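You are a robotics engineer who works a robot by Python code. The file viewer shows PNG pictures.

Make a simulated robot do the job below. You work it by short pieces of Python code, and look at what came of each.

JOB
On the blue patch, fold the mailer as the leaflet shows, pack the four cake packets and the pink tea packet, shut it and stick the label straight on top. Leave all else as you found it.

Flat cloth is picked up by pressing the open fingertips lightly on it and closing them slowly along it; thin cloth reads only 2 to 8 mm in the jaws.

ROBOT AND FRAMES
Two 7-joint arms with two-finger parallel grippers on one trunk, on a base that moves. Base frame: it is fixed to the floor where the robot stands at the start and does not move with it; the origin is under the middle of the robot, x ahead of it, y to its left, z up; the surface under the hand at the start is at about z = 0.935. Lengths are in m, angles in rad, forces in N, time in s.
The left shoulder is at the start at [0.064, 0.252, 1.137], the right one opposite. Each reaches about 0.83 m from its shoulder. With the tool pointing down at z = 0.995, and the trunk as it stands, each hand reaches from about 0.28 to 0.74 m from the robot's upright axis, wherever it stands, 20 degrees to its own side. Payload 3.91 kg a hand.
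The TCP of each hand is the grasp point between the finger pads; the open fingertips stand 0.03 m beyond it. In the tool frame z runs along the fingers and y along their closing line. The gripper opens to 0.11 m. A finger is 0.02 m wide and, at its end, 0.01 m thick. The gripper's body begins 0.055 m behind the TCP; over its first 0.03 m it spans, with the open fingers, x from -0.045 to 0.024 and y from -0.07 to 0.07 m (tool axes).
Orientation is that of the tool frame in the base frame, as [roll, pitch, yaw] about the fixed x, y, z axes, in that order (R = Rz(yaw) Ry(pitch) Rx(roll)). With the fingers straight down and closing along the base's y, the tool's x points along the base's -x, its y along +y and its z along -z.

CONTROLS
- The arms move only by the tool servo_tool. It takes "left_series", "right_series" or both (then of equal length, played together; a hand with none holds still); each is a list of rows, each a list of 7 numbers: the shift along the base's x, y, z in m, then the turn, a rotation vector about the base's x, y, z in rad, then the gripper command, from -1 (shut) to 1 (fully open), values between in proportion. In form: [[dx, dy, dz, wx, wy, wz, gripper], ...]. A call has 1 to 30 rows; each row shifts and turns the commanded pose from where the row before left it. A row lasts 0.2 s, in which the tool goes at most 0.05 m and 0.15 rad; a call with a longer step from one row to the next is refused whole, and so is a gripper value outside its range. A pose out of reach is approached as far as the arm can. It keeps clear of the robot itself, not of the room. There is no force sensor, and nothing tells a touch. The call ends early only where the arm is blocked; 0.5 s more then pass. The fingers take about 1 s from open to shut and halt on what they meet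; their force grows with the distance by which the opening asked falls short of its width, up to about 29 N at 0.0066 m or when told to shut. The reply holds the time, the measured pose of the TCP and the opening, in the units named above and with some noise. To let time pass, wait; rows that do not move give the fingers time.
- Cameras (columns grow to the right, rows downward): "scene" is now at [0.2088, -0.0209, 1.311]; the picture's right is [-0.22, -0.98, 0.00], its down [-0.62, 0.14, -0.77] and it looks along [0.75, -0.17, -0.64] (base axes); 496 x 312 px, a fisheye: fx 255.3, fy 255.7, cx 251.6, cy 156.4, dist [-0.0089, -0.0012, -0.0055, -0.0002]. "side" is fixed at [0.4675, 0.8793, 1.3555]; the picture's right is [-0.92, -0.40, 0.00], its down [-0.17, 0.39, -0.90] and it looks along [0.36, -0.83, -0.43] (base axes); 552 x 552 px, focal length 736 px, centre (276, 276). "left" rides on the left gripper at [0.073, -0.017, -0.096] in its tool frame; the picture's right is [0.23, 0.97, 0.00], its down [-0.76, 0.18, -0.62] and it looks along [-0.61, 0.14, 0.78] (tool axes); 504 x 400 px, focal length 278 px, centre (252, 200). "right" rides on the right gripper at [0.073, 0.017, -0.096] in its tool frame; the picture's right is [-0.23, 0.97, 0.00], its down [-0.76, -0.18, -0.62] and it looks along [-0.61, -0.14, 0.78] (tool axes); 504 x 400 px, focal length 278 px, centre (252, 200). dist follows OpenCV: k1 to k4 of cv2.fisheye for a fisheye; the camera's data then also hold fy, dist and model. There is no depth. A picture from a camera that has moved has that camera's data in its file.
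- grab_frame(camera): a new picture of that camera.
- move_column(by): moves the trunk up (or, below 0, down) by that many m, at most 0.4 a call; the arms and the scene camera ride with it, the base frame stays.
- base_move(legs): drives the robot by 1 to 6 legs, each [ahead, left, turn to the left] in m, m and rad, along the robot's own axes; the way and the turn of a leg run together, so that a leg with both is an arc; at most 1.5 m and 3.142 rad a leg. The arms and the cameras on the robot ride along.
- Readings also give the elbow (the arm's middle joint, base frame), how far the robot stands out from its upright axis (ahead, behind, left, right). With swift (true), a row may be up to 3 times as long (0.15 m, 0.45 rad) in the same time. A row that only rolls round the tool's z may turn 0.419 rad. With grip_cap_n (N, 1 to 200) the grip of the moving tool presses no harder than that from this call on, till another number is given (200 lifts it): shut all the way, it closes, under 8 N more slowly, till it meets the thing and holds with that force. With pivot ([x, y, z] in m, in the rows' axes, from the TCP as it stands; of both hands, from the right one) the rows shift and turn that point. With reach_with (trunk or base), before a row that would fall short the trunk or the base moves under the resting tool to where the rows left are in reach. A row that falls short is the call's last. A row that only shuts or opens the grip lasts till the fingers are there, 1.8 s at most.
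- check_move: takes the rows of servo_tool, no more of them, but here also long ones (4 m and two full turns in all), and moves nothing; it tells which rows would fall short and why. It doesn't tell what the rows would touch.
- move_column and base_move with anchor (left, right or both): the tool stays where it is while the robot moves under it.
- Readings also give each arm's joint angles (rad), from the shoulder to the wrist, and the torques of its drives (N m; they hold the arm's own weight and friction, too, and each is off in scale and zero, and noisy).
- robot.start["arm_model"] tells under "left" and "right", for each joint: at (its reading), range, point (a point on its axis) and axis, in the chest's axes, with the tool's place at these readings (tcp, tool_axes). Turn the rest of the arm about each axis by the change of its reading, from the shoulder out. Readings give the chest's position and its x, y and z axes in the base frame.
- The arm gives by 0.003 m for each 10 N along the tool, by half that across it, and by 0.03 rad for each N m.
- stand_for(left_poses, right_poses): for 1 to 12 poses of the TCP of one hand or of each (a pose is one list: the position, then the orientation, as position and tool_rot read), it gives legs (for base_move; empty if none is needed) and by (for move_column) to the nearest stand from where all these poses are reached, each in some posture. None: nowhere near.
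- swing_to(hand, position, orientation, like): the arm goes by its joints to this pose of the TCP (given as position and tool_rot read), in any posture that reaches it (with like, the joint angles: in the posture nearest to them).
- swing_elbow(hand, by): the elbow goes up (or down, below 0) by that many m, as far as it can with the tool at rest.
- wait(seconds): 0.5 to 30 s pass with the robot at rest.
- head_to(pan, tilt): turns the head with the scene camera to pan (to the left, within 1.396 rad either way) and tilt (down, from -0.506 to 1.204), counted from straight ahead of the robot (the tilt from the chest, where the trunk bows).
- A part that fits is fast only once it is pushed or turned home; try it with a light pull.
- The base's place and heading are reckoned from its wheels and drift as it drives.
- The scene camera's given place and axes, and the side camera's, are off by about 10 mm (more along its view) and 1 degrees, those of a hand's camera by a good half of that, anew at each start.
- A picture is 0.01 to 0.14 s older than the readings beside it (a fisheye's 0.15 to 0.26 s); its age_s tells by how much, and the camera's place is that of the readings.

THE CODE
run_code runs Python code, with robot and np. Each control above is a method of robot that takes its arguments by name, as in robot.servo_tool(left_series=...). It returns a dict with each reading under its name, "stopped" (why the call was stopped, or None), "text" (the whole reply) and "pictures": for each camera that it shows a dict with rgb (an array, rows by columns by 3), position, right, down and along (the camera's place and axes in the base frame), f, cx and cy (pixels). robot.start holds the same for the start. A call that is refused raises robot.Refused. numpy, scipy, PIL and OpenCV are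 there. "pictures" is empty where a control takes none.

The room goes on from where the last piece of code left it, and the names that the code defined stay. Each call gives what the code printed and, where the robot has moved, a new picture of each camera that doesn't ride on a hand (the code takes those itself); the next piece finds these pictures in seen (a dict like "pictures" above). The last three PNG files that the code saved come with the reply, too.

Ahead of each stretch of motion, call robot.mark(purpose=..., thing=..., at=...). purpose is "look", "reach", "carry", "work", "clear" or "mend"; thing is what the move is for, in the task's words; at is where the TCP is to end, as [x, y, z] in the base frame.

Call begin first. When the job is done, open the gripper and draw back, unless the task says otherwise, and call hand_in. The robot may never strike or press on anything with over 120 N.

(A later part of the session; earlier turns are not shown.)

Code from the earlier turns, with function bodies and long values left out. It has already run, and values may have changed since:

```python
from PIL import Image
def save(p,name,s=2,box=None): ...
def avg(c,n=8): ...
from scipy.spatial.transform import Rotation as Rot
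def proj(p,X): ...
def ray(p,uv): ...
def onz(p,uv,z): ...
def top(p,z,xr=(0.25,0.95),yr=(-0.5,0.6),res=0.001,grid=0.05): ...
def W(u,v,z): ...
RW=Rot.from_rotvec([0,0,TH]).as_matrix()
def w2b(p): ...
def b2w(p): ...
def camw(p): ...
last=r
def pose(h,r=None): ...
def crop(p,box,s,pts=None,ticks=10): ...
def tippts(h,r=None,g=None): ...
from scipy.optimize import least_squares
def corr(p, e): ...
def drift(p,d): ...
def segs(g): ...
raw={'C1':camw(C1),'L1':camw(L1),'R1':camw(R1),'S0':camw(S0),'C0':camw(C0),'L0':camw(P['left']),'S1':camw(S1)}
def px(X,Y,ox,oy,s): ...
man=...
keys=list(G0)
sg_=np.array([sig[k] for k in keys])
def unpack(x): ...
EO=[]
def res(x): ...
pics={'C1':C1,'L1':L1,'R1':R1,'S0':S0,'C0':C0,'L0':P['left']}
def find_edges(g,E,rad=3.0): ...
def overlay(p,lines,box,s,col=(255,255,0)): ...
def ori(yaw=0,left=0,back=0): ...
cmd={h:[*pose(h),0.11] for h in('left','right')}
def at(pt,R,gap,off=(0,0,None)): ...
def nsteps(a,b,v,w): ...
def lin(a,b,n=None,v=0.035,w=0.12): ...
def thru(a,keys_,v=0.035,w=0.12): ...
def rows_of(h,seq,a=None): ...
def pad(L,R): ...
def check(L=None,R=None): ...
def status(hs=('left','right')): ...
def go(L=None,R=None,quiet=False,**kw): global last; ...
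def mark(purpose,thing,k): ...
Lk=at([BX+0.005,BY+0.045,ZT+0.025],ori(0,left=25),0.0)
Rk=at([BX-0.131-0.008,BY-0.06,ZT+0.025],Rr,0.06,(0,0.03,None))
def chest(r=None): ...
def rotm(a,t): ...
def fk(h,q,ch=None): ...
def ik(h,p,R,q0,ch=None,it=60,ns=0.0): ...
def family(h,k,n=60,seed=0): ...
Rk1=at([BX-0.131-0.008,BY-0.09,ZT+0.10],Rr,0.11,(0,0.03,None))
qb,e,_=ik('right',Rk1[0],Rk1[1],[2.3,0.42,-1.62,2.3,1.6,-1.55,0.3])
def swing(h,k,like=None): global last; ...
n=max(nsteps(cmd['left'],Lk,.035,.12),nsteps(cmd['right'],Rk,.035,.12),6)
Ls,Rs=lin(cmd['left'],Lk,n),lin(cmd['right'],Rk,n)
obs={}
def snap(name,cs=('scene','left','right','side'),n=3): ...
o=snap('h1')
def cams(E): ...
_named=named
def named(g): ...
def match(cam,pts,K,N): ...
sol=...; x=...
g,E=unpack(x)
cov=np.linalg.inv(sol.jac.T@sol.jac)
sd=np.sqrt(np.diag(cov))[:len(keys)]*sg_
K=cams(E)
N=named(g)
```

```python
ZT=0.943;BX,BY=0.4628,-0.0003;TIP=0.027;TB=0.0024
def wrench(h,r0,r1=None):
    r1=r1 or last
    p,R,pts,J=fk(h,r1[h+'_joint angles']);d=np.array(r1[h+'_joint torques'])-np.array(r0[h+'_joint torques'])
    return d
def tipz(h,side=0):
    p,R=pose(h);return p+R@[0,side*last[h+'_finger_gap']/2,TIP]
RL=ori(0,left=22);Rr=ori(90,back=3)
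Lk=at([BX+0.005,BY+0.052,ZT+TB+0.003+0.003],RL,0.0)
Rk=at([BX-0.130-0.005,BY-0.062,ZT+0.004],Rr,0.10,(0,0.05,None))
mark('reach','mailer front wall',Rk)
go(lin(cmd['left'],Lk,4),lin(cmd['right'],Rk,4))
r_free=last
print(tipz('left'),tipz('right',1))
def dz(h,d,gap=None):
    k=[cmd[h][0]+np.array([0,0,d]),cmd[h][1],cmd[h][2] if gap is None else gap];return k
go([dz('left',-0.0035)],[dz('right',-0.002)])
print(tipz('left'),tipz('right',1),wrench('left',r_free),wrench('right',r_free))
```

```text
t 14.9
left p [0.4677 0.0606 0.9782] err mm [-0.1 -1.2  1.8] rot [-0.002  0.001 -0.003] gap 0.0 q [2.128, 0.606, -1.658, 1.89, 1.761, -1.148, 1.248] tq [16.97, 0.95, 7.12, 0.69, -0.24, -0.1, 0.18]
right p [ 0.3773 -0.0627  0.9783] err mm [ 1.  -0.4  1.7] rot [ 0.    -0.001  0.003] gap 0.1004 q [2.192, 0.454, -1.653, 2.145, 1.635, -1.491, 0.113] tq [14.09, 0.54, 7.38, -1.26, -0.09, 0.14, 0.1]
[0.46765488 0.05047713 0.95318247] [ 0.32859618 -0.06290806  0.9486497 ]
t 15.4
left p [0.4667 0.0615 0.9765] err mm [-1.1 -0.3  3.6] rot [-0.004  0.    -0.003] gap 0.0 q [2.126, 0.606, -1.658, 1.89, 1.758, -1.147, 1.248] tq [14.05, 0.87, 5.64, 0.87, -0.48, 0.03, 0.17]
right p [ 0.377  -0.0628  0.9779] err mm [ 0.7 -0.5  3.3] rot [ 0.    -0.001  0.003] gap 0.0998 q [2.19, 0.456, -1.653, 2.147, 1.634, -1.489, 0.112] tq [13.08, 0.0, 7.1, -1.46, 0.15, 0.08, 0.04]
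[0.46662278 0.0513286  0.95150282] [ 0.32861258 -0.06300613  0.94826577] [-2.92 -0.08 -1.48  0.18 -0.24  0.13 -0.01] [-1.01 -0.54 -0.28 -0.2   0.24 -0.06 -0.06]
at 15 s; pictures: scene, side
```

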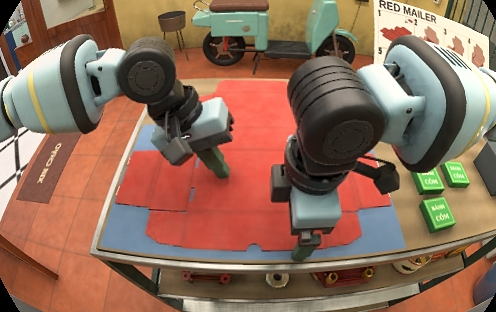

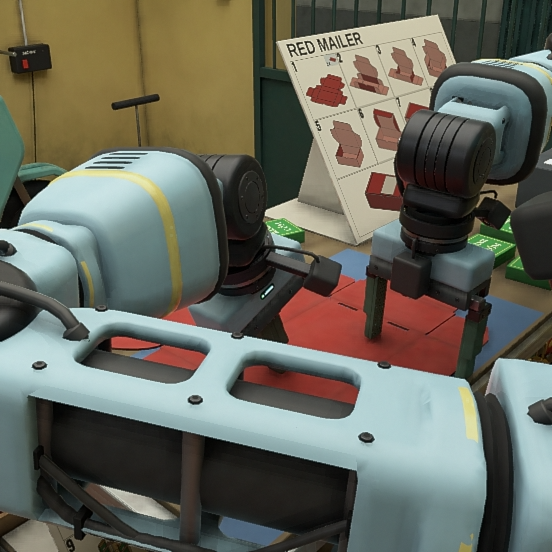

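```python
last=robot.wait(seconds=0.5);status()
print(tipz('left'),tipz('right',1),wrench('left',r_free),wrench('right',r_free))
def look(name=None,cs=('scene','left','right','side'),n=2):
    o={}
    for c in cs:
        p=camw(avg(c,n));o[c]=corr(p,E[{'scene':'c','side':'s','left':'l','right':'r'}[c]])
        if c=='side': o[c]=drift(o[c],E['d'])
    o['r']=last
    if name: obs[name]=o
    return o
o=look()
def cross(p,s=0.003): return [(p-d,p+d) for d in np.eye(3)*s]
Image.fromarray(overlay(o['right'],segs(g)+cross(tipz('right',1)+[0,-0.01,0]),(200,40,480,260),5)).save('a.png')
Image.fromarray(overlay(o['side'],segs(g)+cross(tipz('right',1)+[0,0.01,0])+cross(tipz('right',-1)+[0,0.01,0]),(340,280,520,400),8)).save('b.png')
Image.fromarray(overlay(o['left'],segs(g),(0,0,504,330),2.5)).save('c.png')
```

```text
left p [0.4667 0.0615 0.9764] err mm [-1.1 -0.3  3.5] rot [-0.004  0.    -0.003] gap 0.0 q [2.126, 0.606, -1.658, 1.89, 1.758, -1.147, 1.248] tq [14.57, 0.74, 5.56, 0.86, -0.39, -0.02, 0.16]
right p [ 0.377  -0.0628  0.9779] err mm [ 0.7 -0.5  3.3] rot [ 0.    -0.001  0.003] gap 0.1002 q [2.19, 0.456, -1.653, 2.147, 1.634, -1.489, 0.112] tq [13.78, -0.42, 7.1, -0.78, 0.14, 0.1, 0.09]
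[0.46662278 0.0513286  0.95140282] [ 0.32841287 -0.06300679  0.94825506] [-2.4  -0.21 -1.56  0.17 -0.15  0.08 -0.02] [-0.31 -0.96 -0.28  0.48  0.23 -0.04 -0.01]
at 16 s; pictures: scene, side, a.png, b.png, c.png
```

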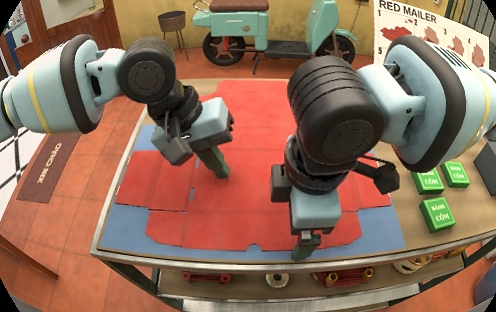

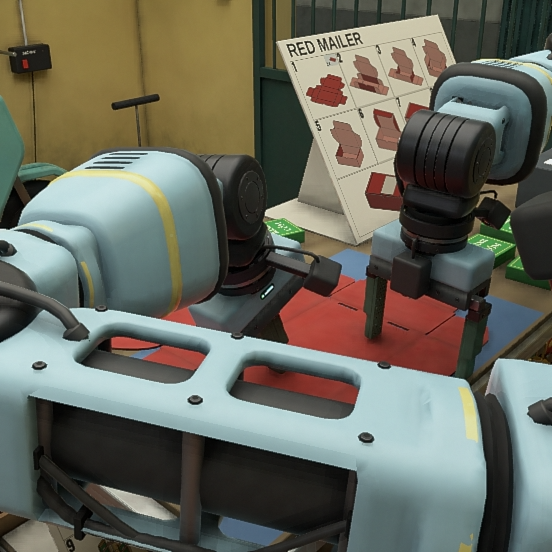

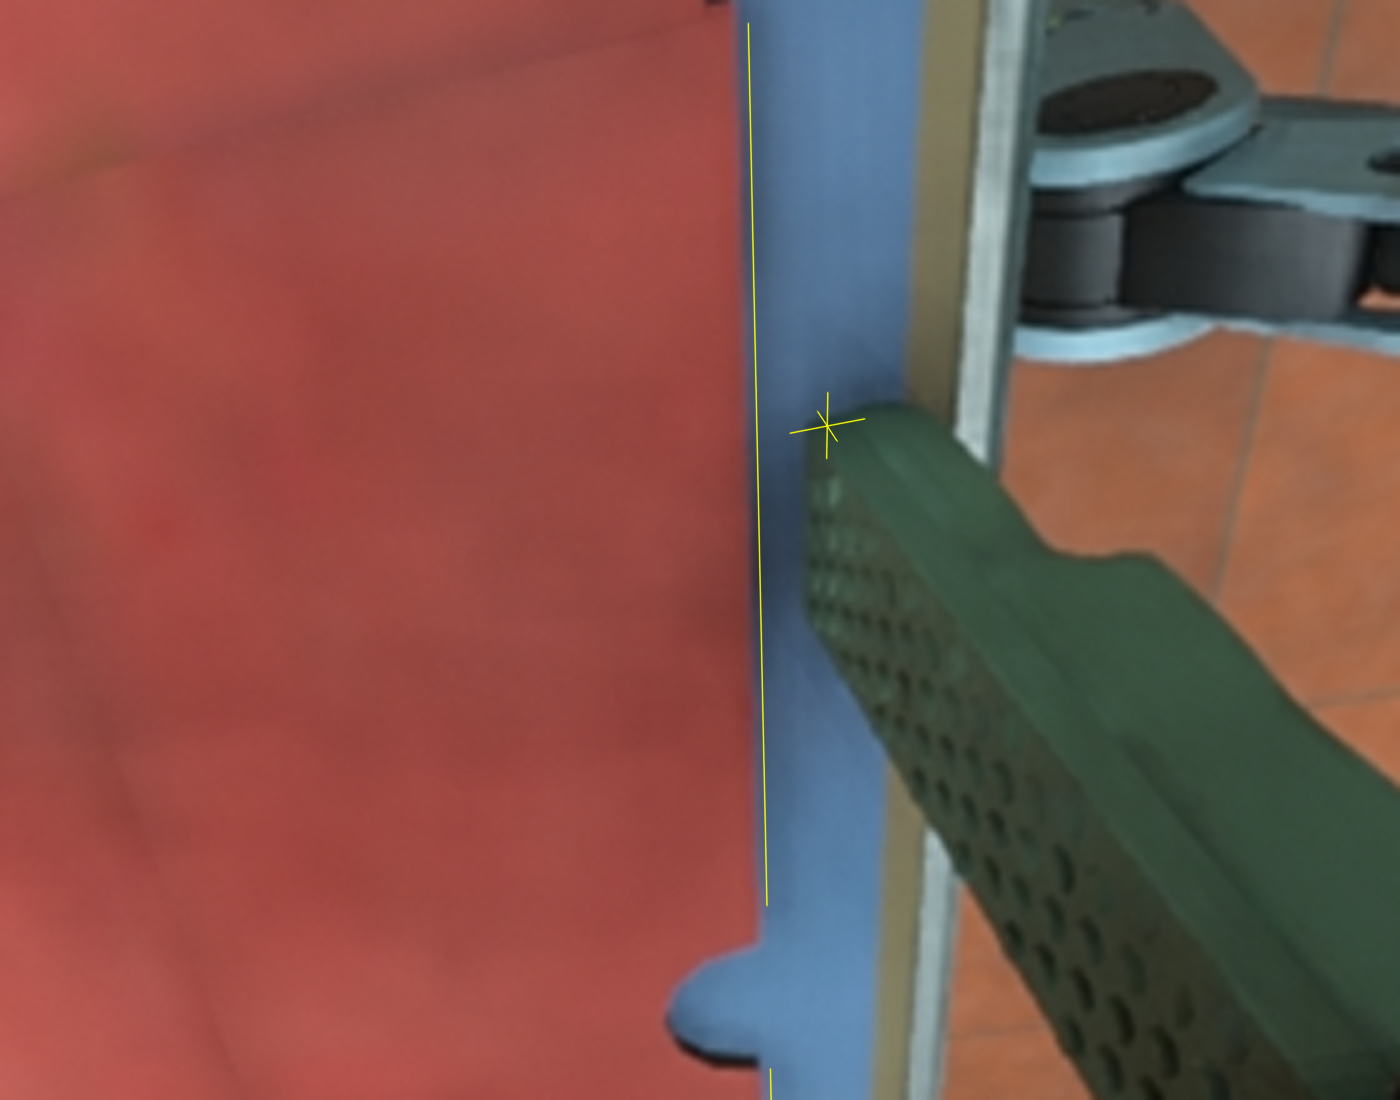

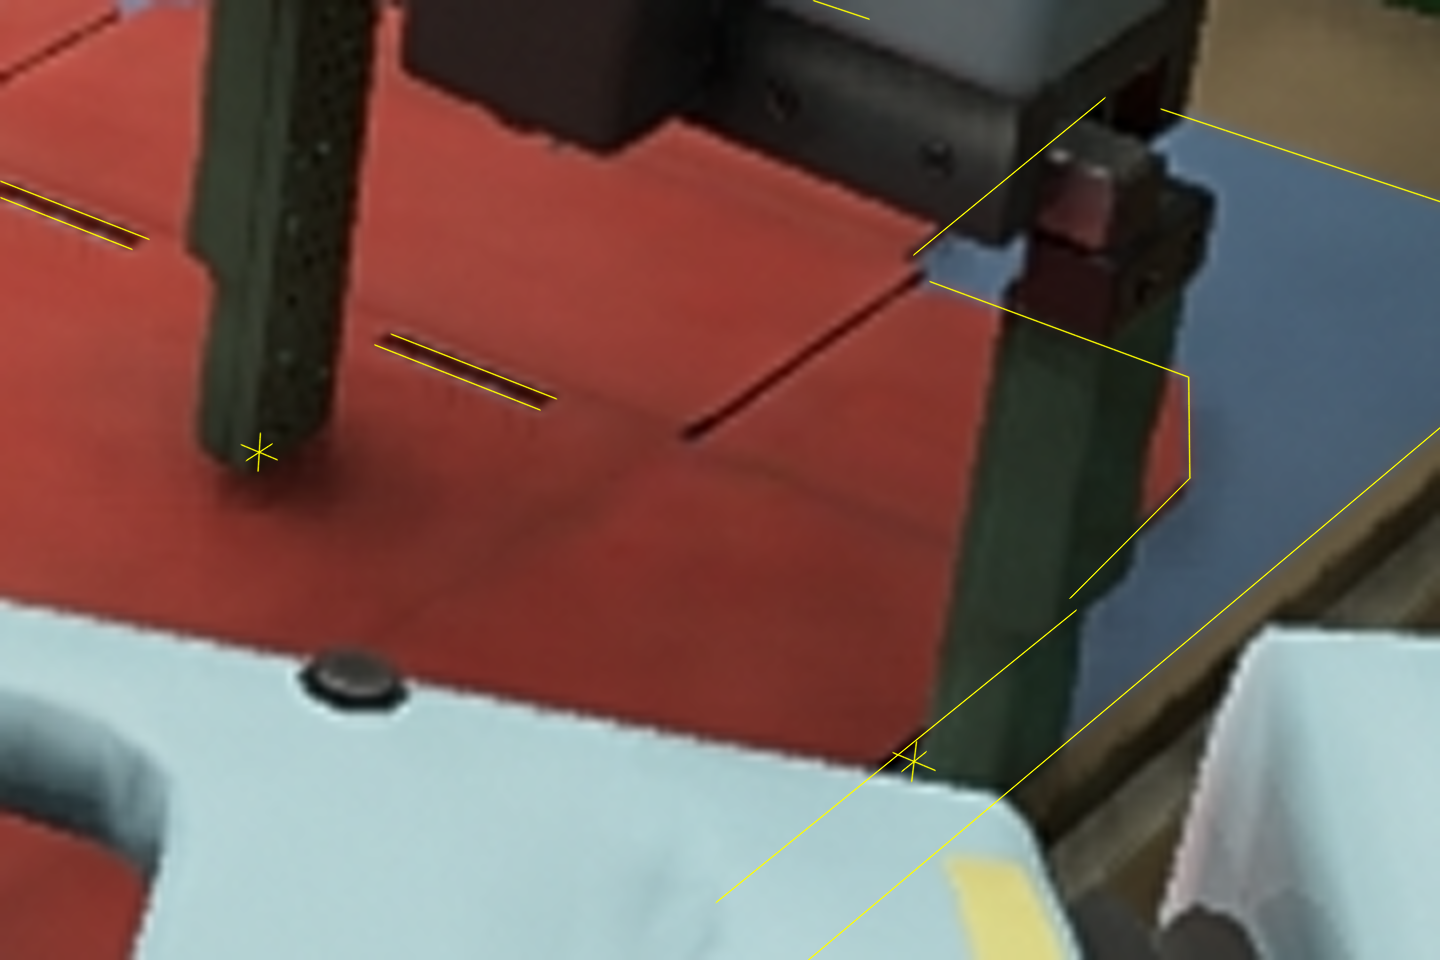

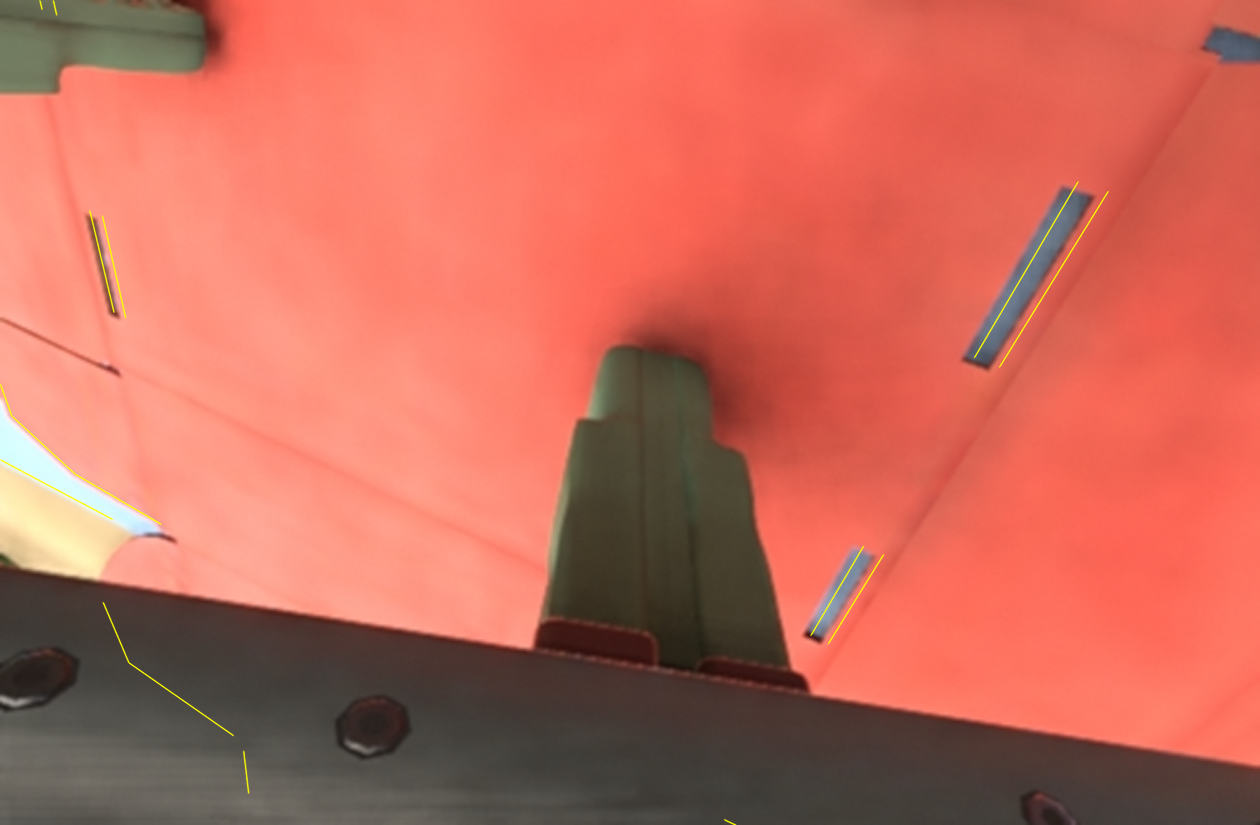

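```python
TIP=0.030
def tq(h,n=6):
    return np.mean([robot.grab_frame(camera='side').get(h+'_joint torques',last[h+'_joint torques']) for i in range(1)],0)
print(robot.grab_frame(camera='side').keys())
r1=last
go([dz('left',-0.002)],[dz('right',-0.0015)])
print(tipz('left'),tipz('right',1),wrench('left',r_free),wrench('right',r_free))
```

```text
dict_keys(['stopped', 'text', 'taken', 'pictures'])
t 16.3
left p [0.4665 0.0616 0.9761] err mm [-1.3 -0.2  5.2] rot [-0.004 -0.002 -0.002] gap 0.0 q [2.124, 0.606, -1.658, 1.89, 1.756, -1.145, 1.248] tq [12.52, 0.93, 4.23, 0.98, -0.54, -0.01, 0.11]
right p [ 0.3769 -0.0629  0.9778] err mm [ 0.6 -0.6  4.7] rot [ 0.    -0.     0.002] gap 0.0998 q [2.189, 0.456, -1.653, 2.145, 1.634, -1.489, 0.112] tq [11.25, -0.38, 5.62, -0.67, 0.25, 0.31, 0.07]
[0.46655875 0.05025595 0.94832541] [ 0.32864615 -0.06299047  0.94521832] [-4.45 -0.02 -2.89  0.29 -0.3   0.09 -0.07] [-2.84 -0.92 -1.76  0.59  0.34  0.17 -0.03]
at 16 s; pictures: scene, side
```

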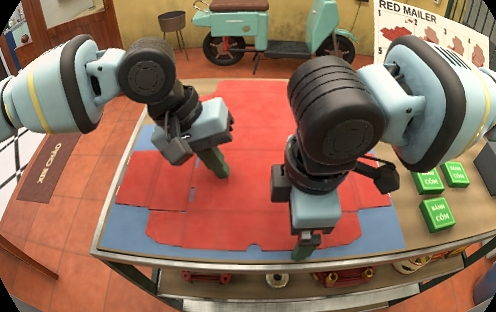

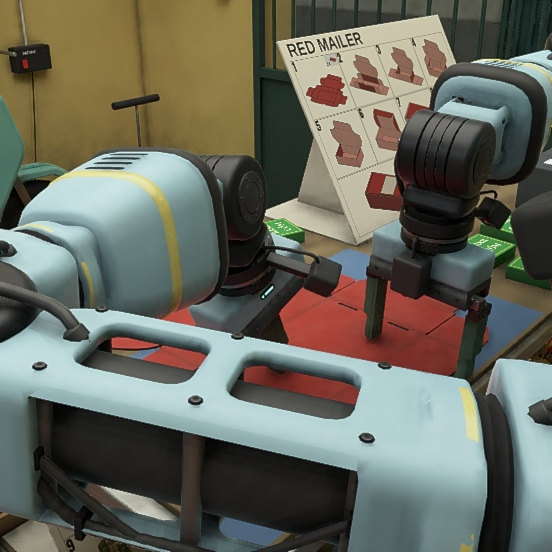

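```python
mark('work','mailer front wall',cmd['right'])
k=dz('right',0.0038);k2=[k[0],k[1],0.075]
go(None,[k,k2,k2,k2],grip_cap_n=3)
print(tipz('right',1),wrench('right',r_free))
o=look(cs=('right',))
Image.fromarray(overlay(o['right'],segs(g),(200,40,480,260),4)).save('a.png')
```

```text
t 18.8
right p [ 0.3755 -0.0624  0.9784] err mm [-0.8 -0.1  1.5] rot [-0.001  0.004  0.   ] gap 0.0787 q [2.189, 0.454, -1.651, 2.143, 1.641, -1.492, 0.112] tq [15.05, 0.77, 7.82, -2.56, -0.83, 0.0, 0.08]
[ 0.33762377 -0.06246945  0.94652406] [ 0.96  0.23  0.44 -1.3  -0.74 -0.14 -0.02]
at 19 s; pictures: scene, side, a.png
```

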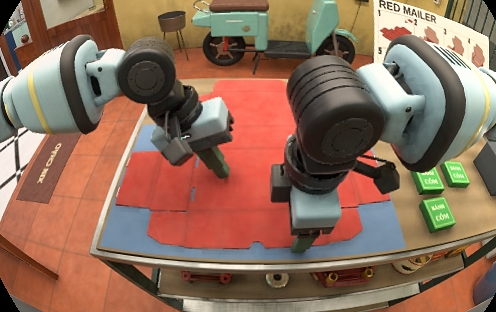

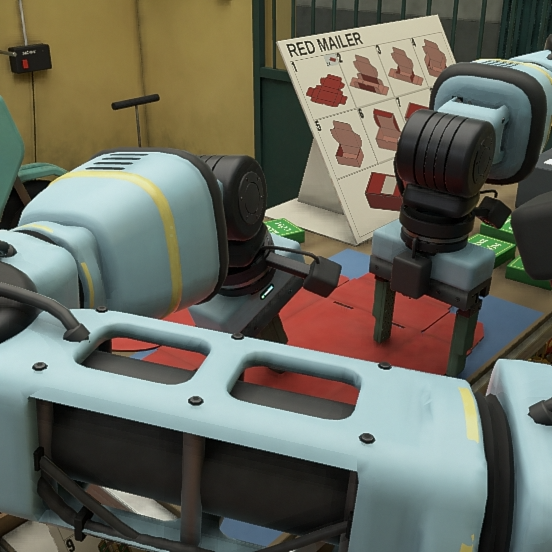

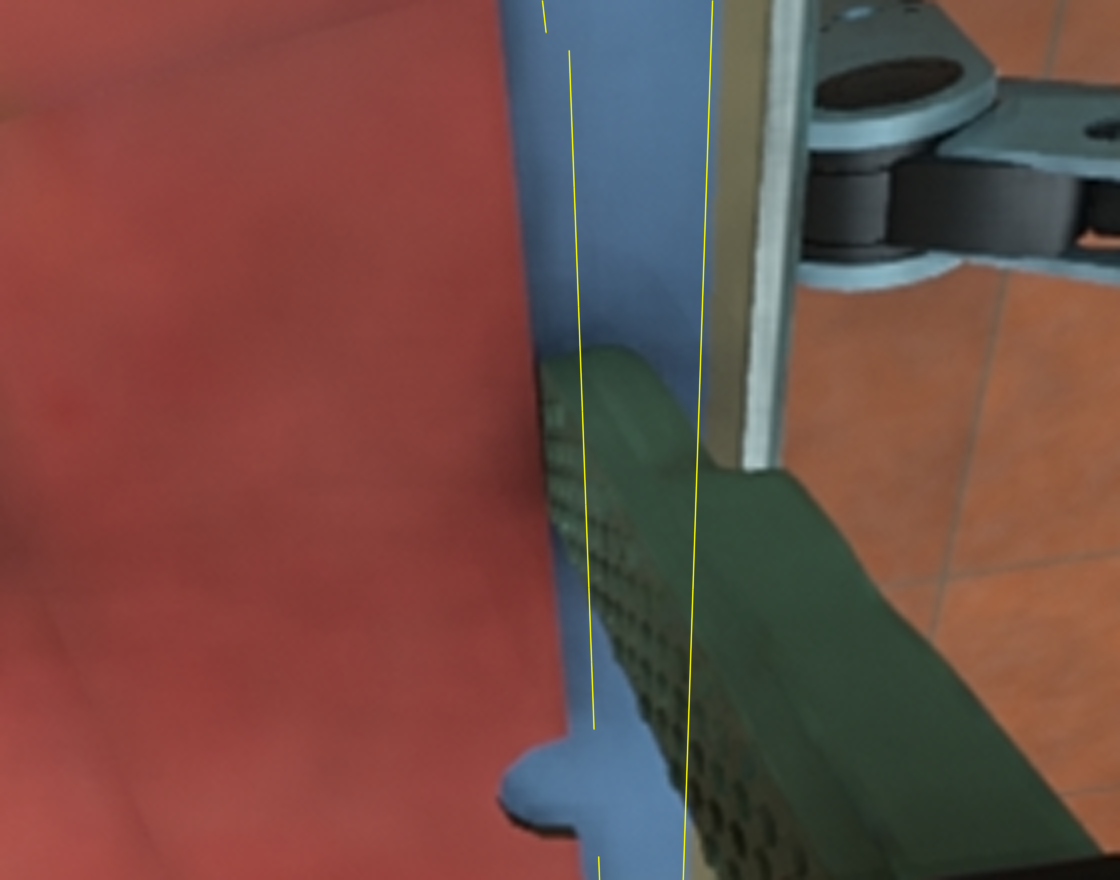

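```python
k=[cmd['right'][0],cmd['right'][1],0.068]
kl=dz('left',-0.002)
seq=[k]+lin(k,[k[0]+[0.001,0,0.016],k[1],0.066],4)
go([kl],seq,grip_cap_n=1.6)
print(tipz('right',1),wrench('right',r_free))
o=look(cs=('right','left'))
Image.fromarray(overlay(o['right'],segs(g),(100,0,480,280),3)).save('a.png')
```

```text
t 21.7
left p [0.4678 0.0615 0.9764] err mm [ 0.  -0.3  7.5] rot [-0.007 -0.006 -0.002] gap 0.0 q [2.122, 0.607, -1.658, 1.89, 1.751, -1.141, 1.248] tq [11.35, 0.19, 2.81, 1.66, -0.19, -0.51, 0.14]
right p [ 0.3777 -0.0611  0.9922] err mm [ 0.3  1.2 -0.7] rot [-0.002 -0.006 -0.002] gap 0.066 q [2.211, 0.456, -1.625, 2.135, 1.669, -1.513, 0.105] tq [14.0, -0.07, 7.5, -1.47, -0.07, 0.04, 0.05]
[ 0.34647814 -0.06113957  0.96031909] [-0.09 -0.61  0.12 -0.21  0.02 -0.1  -0.05]
at 22 s; pictures: scene, side, a.png
```

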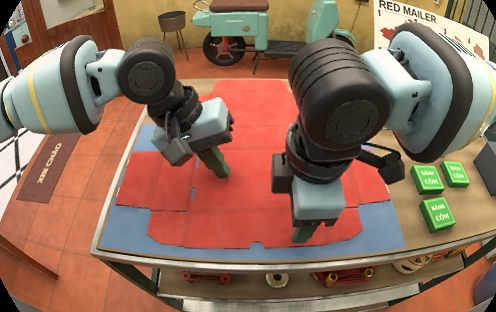

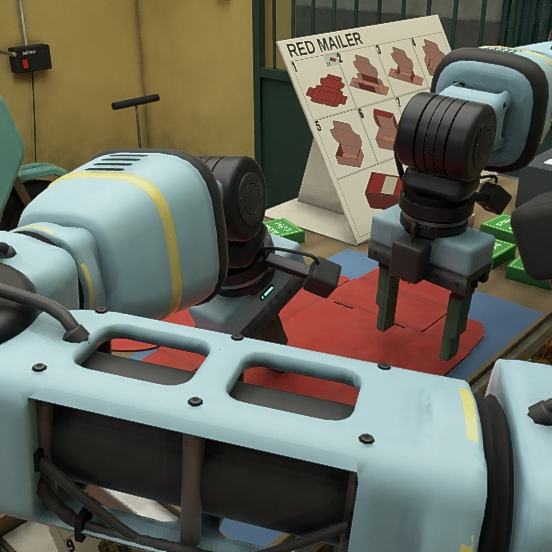

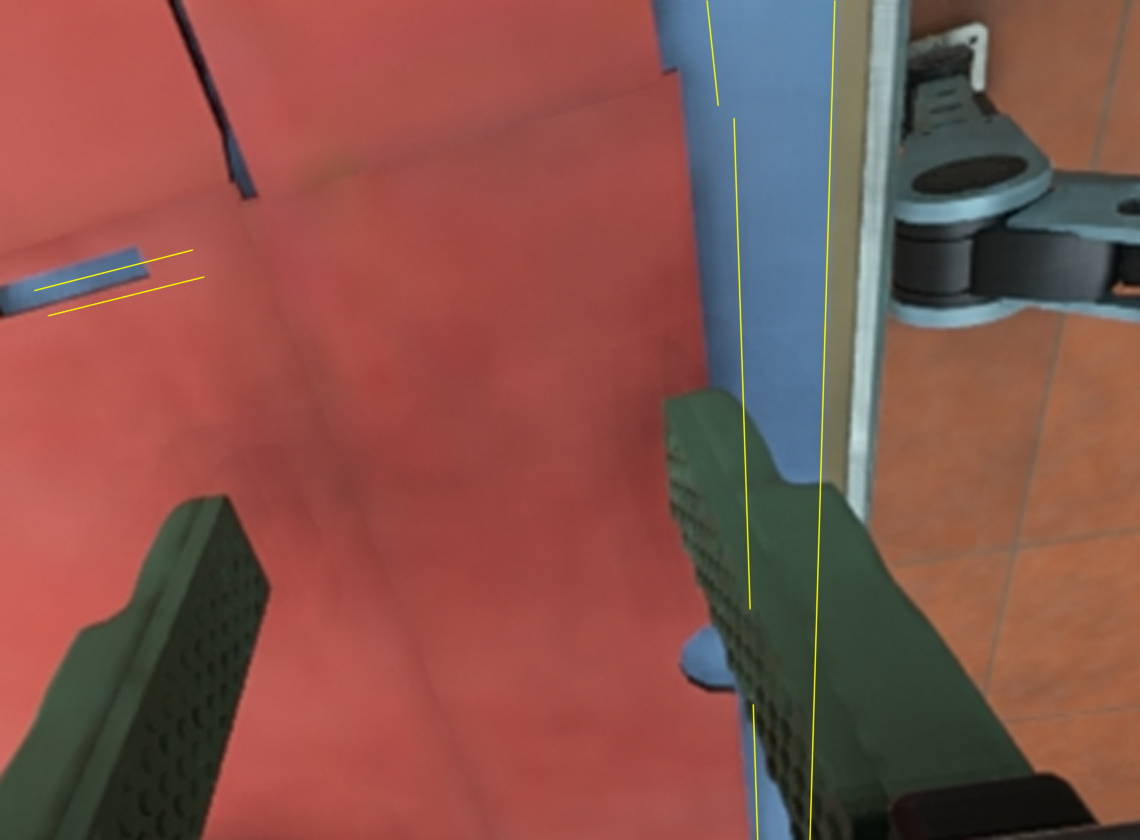

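```python
ZT=0.9435
def T4(R=np.eye(3),t=(0,0,0)):
    M=np.eye(4);M[:3,:3]=R;M[:3,3]=t;return M
def hinge(pt,ax,deg):
    R=rotm(np.array(ax,float),np.radians(deg));pt=np.array(pt,float);return T4(R,pt-R@pt)
A_=0.0665;HF=0.0635;EB=0.1055;SB=0.108;S1_=0.1725;S2_=0.179;S3_=0.2395;LC=0.1315;DC=0.0975;TC=0.259
st0=dict(cx=BX,cy=BY,yaw=0.3,F=0,B=0,FL=0,FR=0,BL=0,BR=0,L=0,R=0,L1=0,R1=0,L2=0,R2=0,Lid=0,T=0,DL=0,DR=0)
def frames(s):
    M={'base':T4(rotm(np.array([0,0,1.]),np.radians(s['yaw'])),(s['cx'],s['cy'],ZT+TB/2))}
    M['F']=M['base']@hinge((-A_,0,0),(0,1,0),s['F']);M['B']=M['base']@hinge((A_,0,0),(0,-1,0),s['B'])
    M['Lid']=M['B']@hinge((LC,0,0),(0,-1,0),s['Lid']);M['T']=M['Lid']@hinge((TC,0,0),(0,-1,0),s['T'])
    for sg,n in((1,'L'),(-1,'R')):
        for w in'FB': M[w+n]=M[w]@hinge((0,sg*EB,0),(sg,0,0),s[w+n])
        M[n]=M['base']@hinge((0,sg*SB,0),(sg,0,0),s[n]);M[n+'1']=M[n]@hinge((0,sg*S1_,0),(sg,0,0),s[n+'1']);M[n+'2']=M[n+'1']@hinge((0,sg*S2_,0),(sg,0,0),s[n+'2'])
        M['D'+n]=M['Lid']@hinge((0,sg*DC,0),(sg,0,0),s['D'+n])
    return M
POLY={'base':[(-A_,-SB),(A_,-SB),(A_,SB),(-A_,SB)],
 'F':[(-A_,EB),(-0.13,EB),(-0.13,0.011),(-0.122,0.008),(-0.119,0),(-0.122,-0.008),(-0.13,-0.011),(-0.13,-EB),(-A_,-EB)],
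 'B':[(A_,EB),(0.13,EB),(LC,DC),(LC,-DC),(0.13,-EB),(A_,-EB)],'Lid':[(LC,DC),(TC,DC),(TC,-DC),(LC,-DC)],
 'T':[(TC,0.093),(0.300,0.092),(0.311,0.086),(0.315,0.076),(0.315,-0.076),(0.311,-0.086),(0.300,-0.092),(TC,-0.093)]}
for sg,n in((1,'L'),(-1,'R')):
    m=lambda P_,fx=1:[(fx*a,sg*b) for a,b in P_]
    for fx,w in((-1,'F'),(1,'B')): POLY[w+n]=m([(0.070,EB),(0.128,EB),(0.1255,0.1435),(0.1125,0.168),(0.073,0.168),(0.070,0.165)],fx)
    POLY[n]=m([(-0.068,SB),(0.068,SB),(0.068,S1_),(-0.068,S1_)]);POLY[n+'1']=m([(-0.0645,S1_),(0.0645,S1_),(0.0645,S2_),(-0.0645,S2_)])
    POLY[n+'2']=m([(-0.0645,S2_),(0.0645,S2_),(0.061,S3_),(0.048,S3_),(0.046,0.243),(0.024,0.243),(0.022,S3_),(-0.022,S3_),(-0.024,0.243),(-0.046,0.243),(-0.048,S3_),(-0.061,S3_)])
    POLY['D'+n]=m([(LC,DC),(0.138,0.111),(0.150,0.126),(0.168,0.141),(0.189,0.151),(0.233,0.151),(0.251,DC)])
SLOTS=[[(fx*0.0213,sg*0.100),(fx*0.049,sg*0.100),(fx*0.049,sg*0.1042),(fx*0.0213,sg*0.1042)] for fx in(1,-1) for sg in(1,-1)]
def P3(s,pan,x,y,z=TB/2,M=None): return ((M or frames(s))[pan]@[x,y,z,1])[:3]
def wire(s,only=None):
    M=frames(s);out=[]
    for pan,pl in list(POLY.items())+[('base',q) for q in SLOTS]:
        if only and pan not in only: continue
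        pts=[P3(s,pan,*q,M=M) for q in pl];out+=[(pts[i],pts[(i+1)%len(pts)]) for i in range(len(pts))]
    return out
def fitpts(s,free,obsl,show=True):
    "obsl: (camera, panel, (x,y[,z]), pixel)"
    sc=np.array([0.001 if k in('cx','cy') else 1. for k in free])
    def rs(v):
        s2=dict(s);s2.update({k:s[k]+a*c for k,a,c in zip(free,v,sc)});M=frames(s2)
        return np.concatenate([proj(c,P3(s2,pan,*q,M=M))-uv for c,pan,q,uv in obsl]+[v*0.003])
    so=least_squares(rs,np.zeros(len(free)),loss='soft_l1');s2=dict(s);s2.update({k:float(s[k]+a*c) for k,a,c in zip(free,so.x,sc)})
    if show: print({k:round(s2[k],4) for k in free},np.round(so.fun[:-len(free)],1).tolist())
    return s2
def show(p,s,name,box=None,sc=2.5,only=None,extra=[]):
    box=box or (0,0,p['rgb'].shape[1],min(p['rgb'].shape[0],330 if p['rgb'].shape[1]==504 else 999))
    Image.fromarray(overlay(p,(wire(s,only) if s else [])+list(extra),np.array(box),sc)).save(name)
o=look()
S=fitpts(st0,['cx','cy','yaw'],[(o['right'],'base',(-0.049,-0.1042),px(138,247,100,0,3)),(o['right'],'base',(-0.049,-0.100),px(149,275,100,0,3)),(o['right'],'F',(-0.13,-EB),px(679,69,100,0,3)),(o['right'],'F',(-0.119,0),px(680,660,100,0,3)),(o['right'],'F',(-0.13,0.011),px(738,690,100,0,3))])
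show(o['right'],S,'a.png');show(o['left'],S,'b.png');show(o['scene'],S,'c.png',(90,65,420,270),4)
```

```text
{'cx': 0.4666, 'cy': -0.0008, 'yaw': 2.3079} [0.5, -0.1, 1.3, -0.4, -1.1, 0.9, -0.1, -1.3, -0.3, -2.1]
at 22 s; pictures: a.png, b.png, c.png
```

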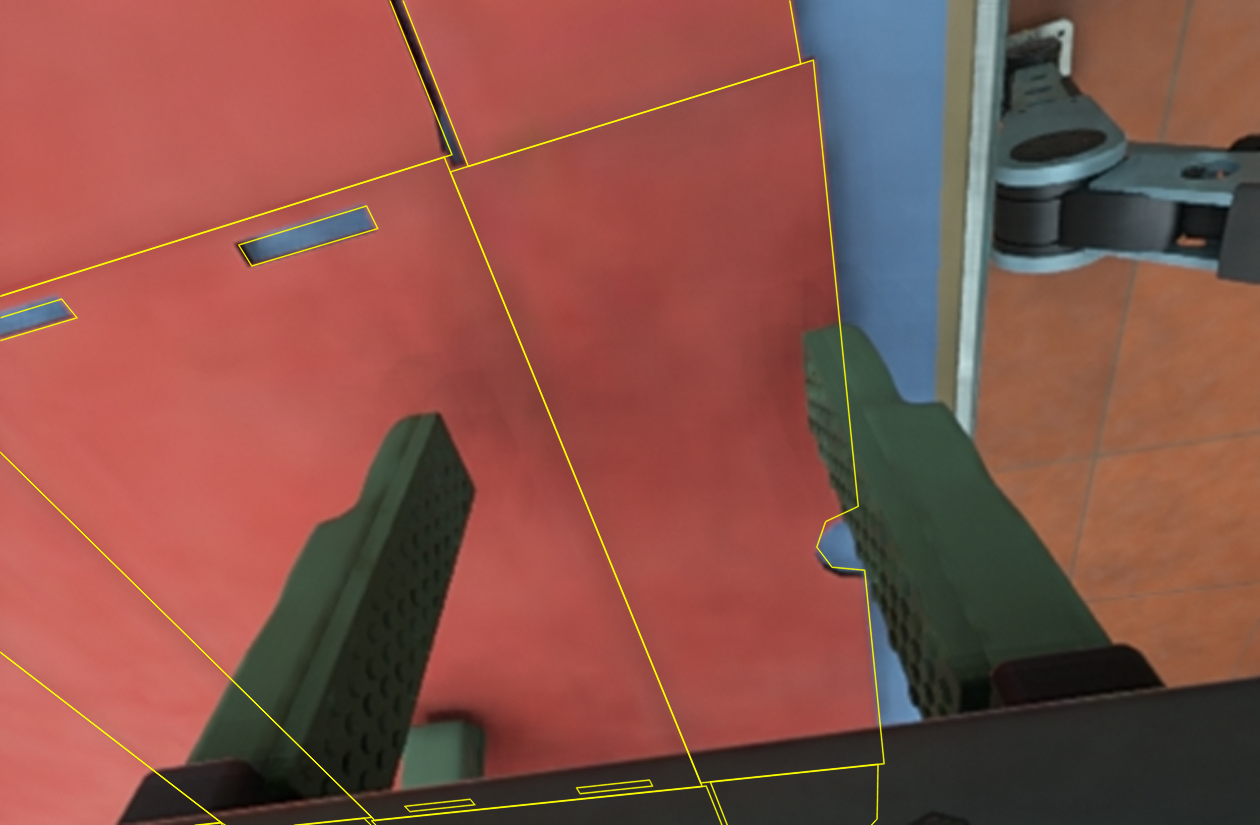

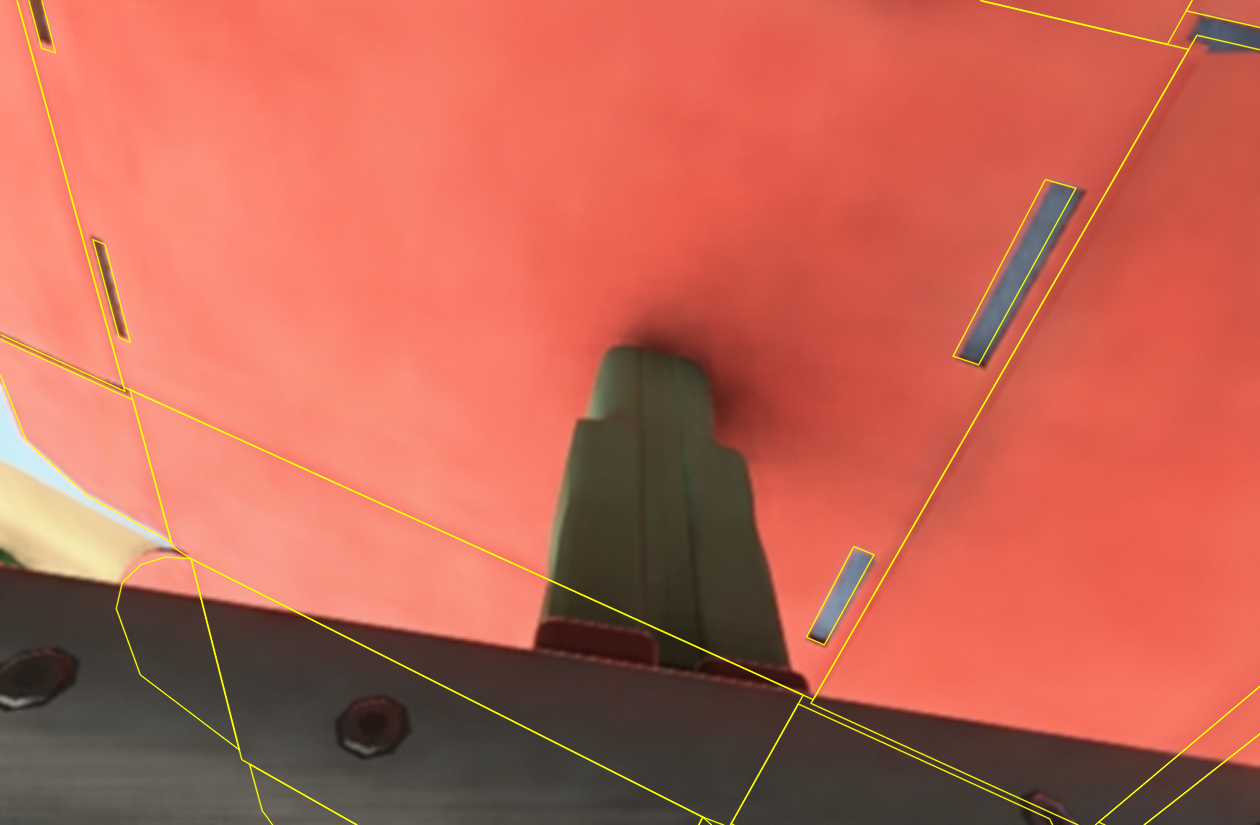

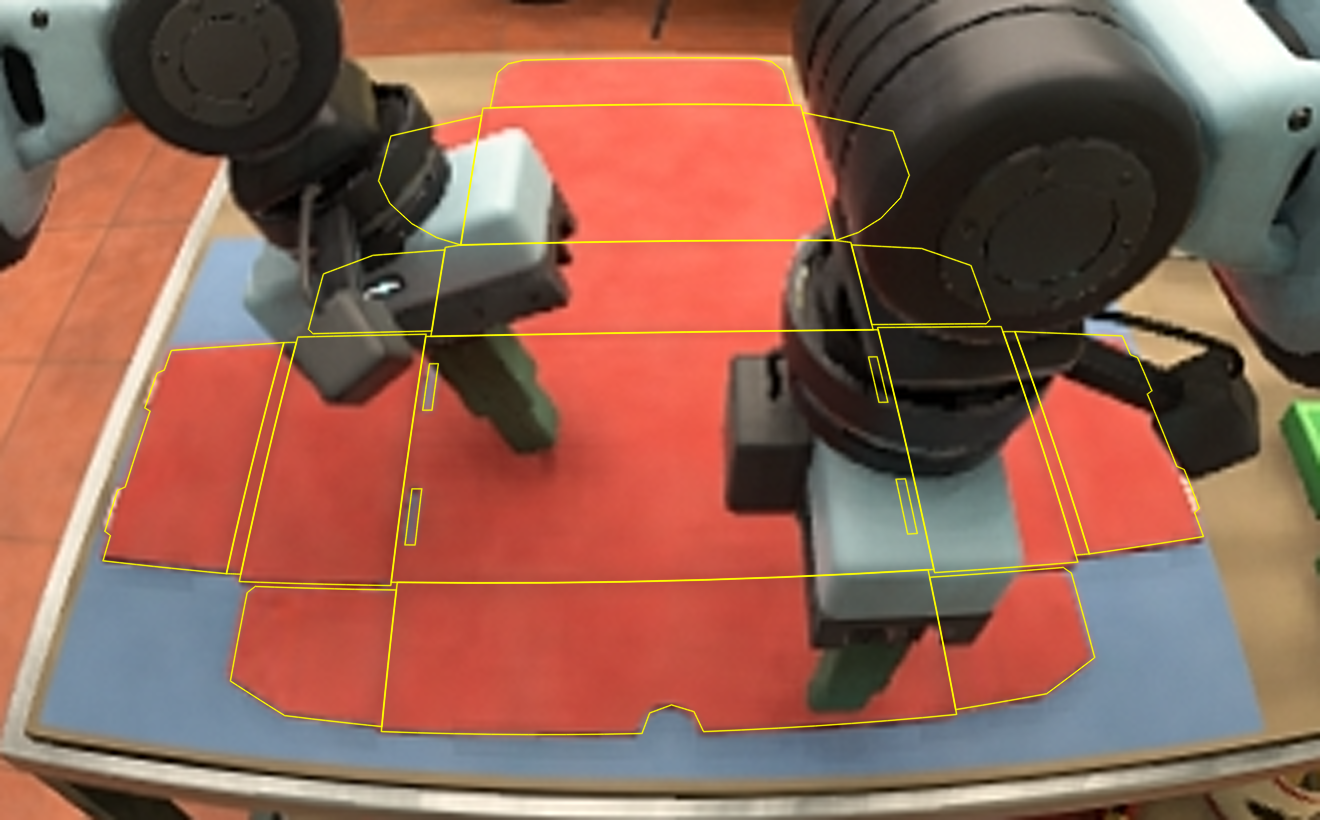

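```python
def BP(x,y,z,s=None):
    s=s or S;c,sn=np.cos(np.radians(s['yaw'])),np.sin(np.radians(s['yaw']))
    return np.array([s['cx']+c*x-sn*y,s['cy']+sn*x+c*y,ZT+z])
def bori(yaw=0,left=0,back=0,s=None): return rotm(np.array([0,0,1.]),np.radians((s or S)['yaw']))@ori(yaw,left,back)
Rr=bori(90,back=2.2)
k1=at(BP(-0.134,-0.048,0.012),Rr,0.094,(0,0.047,None))
k2=at(BP(-0.1335,-0.048,-0.0012),Rr,0.094,(0,0.047,None))
mark('mend','mailer front wall',k2)
k1[2]=0.094
go(None,[k1,k1]+lin(k1,k2,3),grip_cap_n=30)
print(tipz('right',1),BP(-0.13,-0.048,0),wrench('right',r_free))
mark('work','mailer front wall',k2)
k3=[k2[0],k2[1],0.06]
go(None,[k3],grip_cap_n=2.5)
print(tipz('right',1),wrench('right',r_free))
o=look(cs=('right',));show(o['right'],S,'a.png',(200,40,480,260),4)
```

```text
t 23.1
right p [ 0.3816 -0.0518  0.9756] err mm [0.7 0.5 1.5] rot [ 0.    -0.001  0.003] gap 0.0939 q [2.185, 0.422, -1.653, 2.1, 1.646, -1.487, 0.059] tq [13.27, -0.38, 5.99, -1.46, -0.04, -0.05, 0.0]
[ 0.33592416 -0.05378345  0.94376512] [ 0.33860691 -0.05396631  0.9435    ] [-0.82 -0.92 -1.39 -0.2   0.05 -0.19 -0.1 ]
t 28.2
right p [ 0.3806 -0.0511  0.9744] err mm [-0.3  1.2  0.3] rot [-0.001  0.008  0.002] gap 0.0863 q [2.183, 0.421, -1.653, 2.098, 1.653, -1.487, 0.054] tq [13.76, 0.72, 6.42, -2.33, -0.89, 0.06, 0.04]
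[ 0.33844302 -0.05290769  0.94309419] [-0.33  0.18 -0.96 -1.07 -0.8  -0.08 -0.06]
at 29 s; pictures: scene, side, a.png
```

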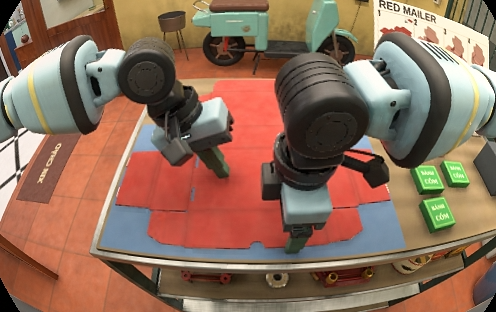

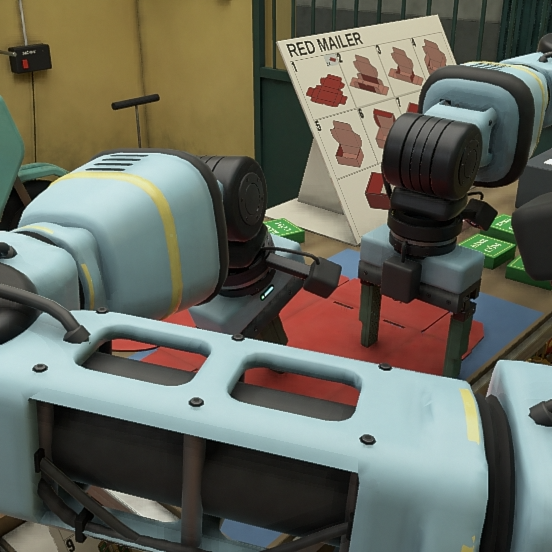

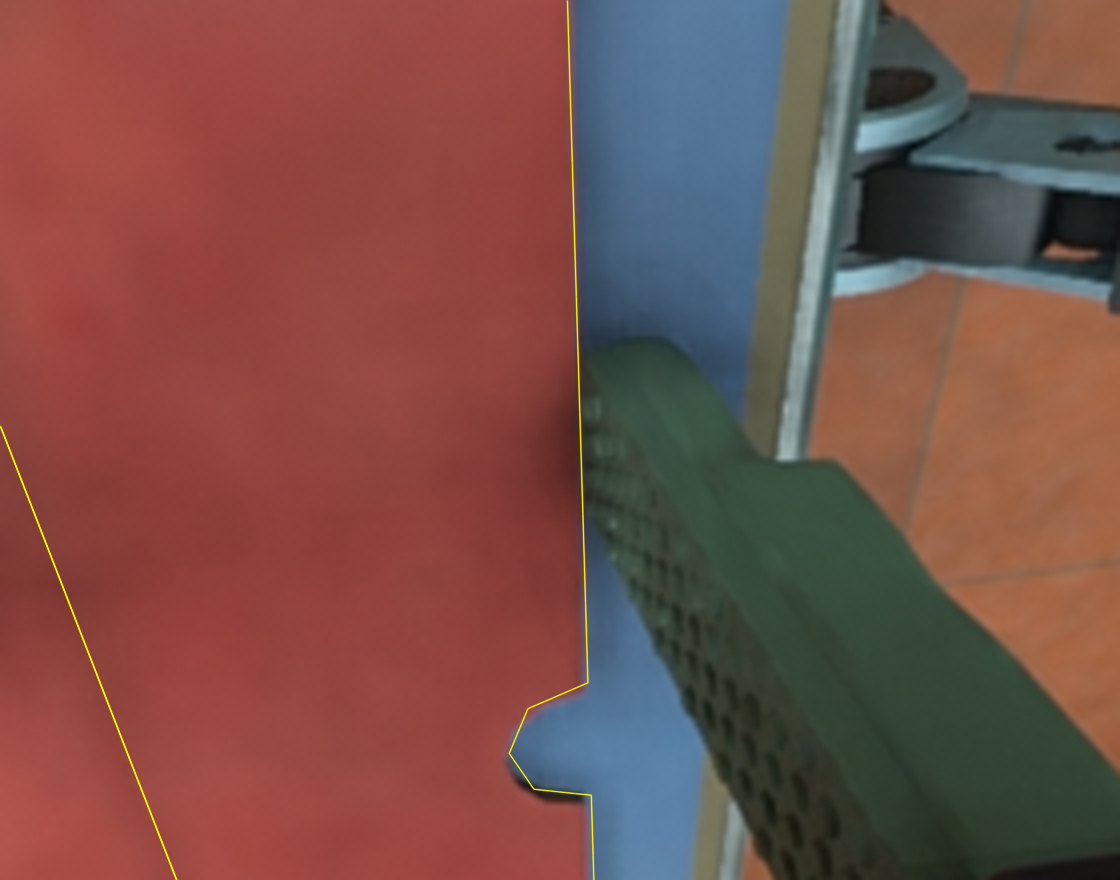

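```python
k0=list(cmd['right']);ex=bori()@[-1,0,0]
seq=[]
for a in (4,10,18,26):
    t=np.radians(a);seq.append([k0[0]+ex*HF*(1-np.cos(t))+[0,0,HF*np.sin(t)],k0[1],k0[2]])
go(None,seq)
print(tipz('right',1),wrench('right',r_free))
o=look(cs=('right',));S['F']=25;show(o['right'],S,'a.png')
```

```text
t 33.0
right p [ 0.3864 -0.0515  1.0016] err mm [-0.9  0.5 -0.3] rot [ 0.002 -0.004  0.004] gap 0.0724 q [2.218, 0.424, -1.609, 2.073, 1.7, -1.524, 0.031] tq [14.99, 0.76, 7.8, -1.63, -0.1, 0.07, 0.11]
[ 0.35151995 -0.05299456  0.97008588] [ 0.9   0.22  0.42 -0.37 -0.01 -0.07  0.01]
at 33 s; pictures: scene, side, a.png
```

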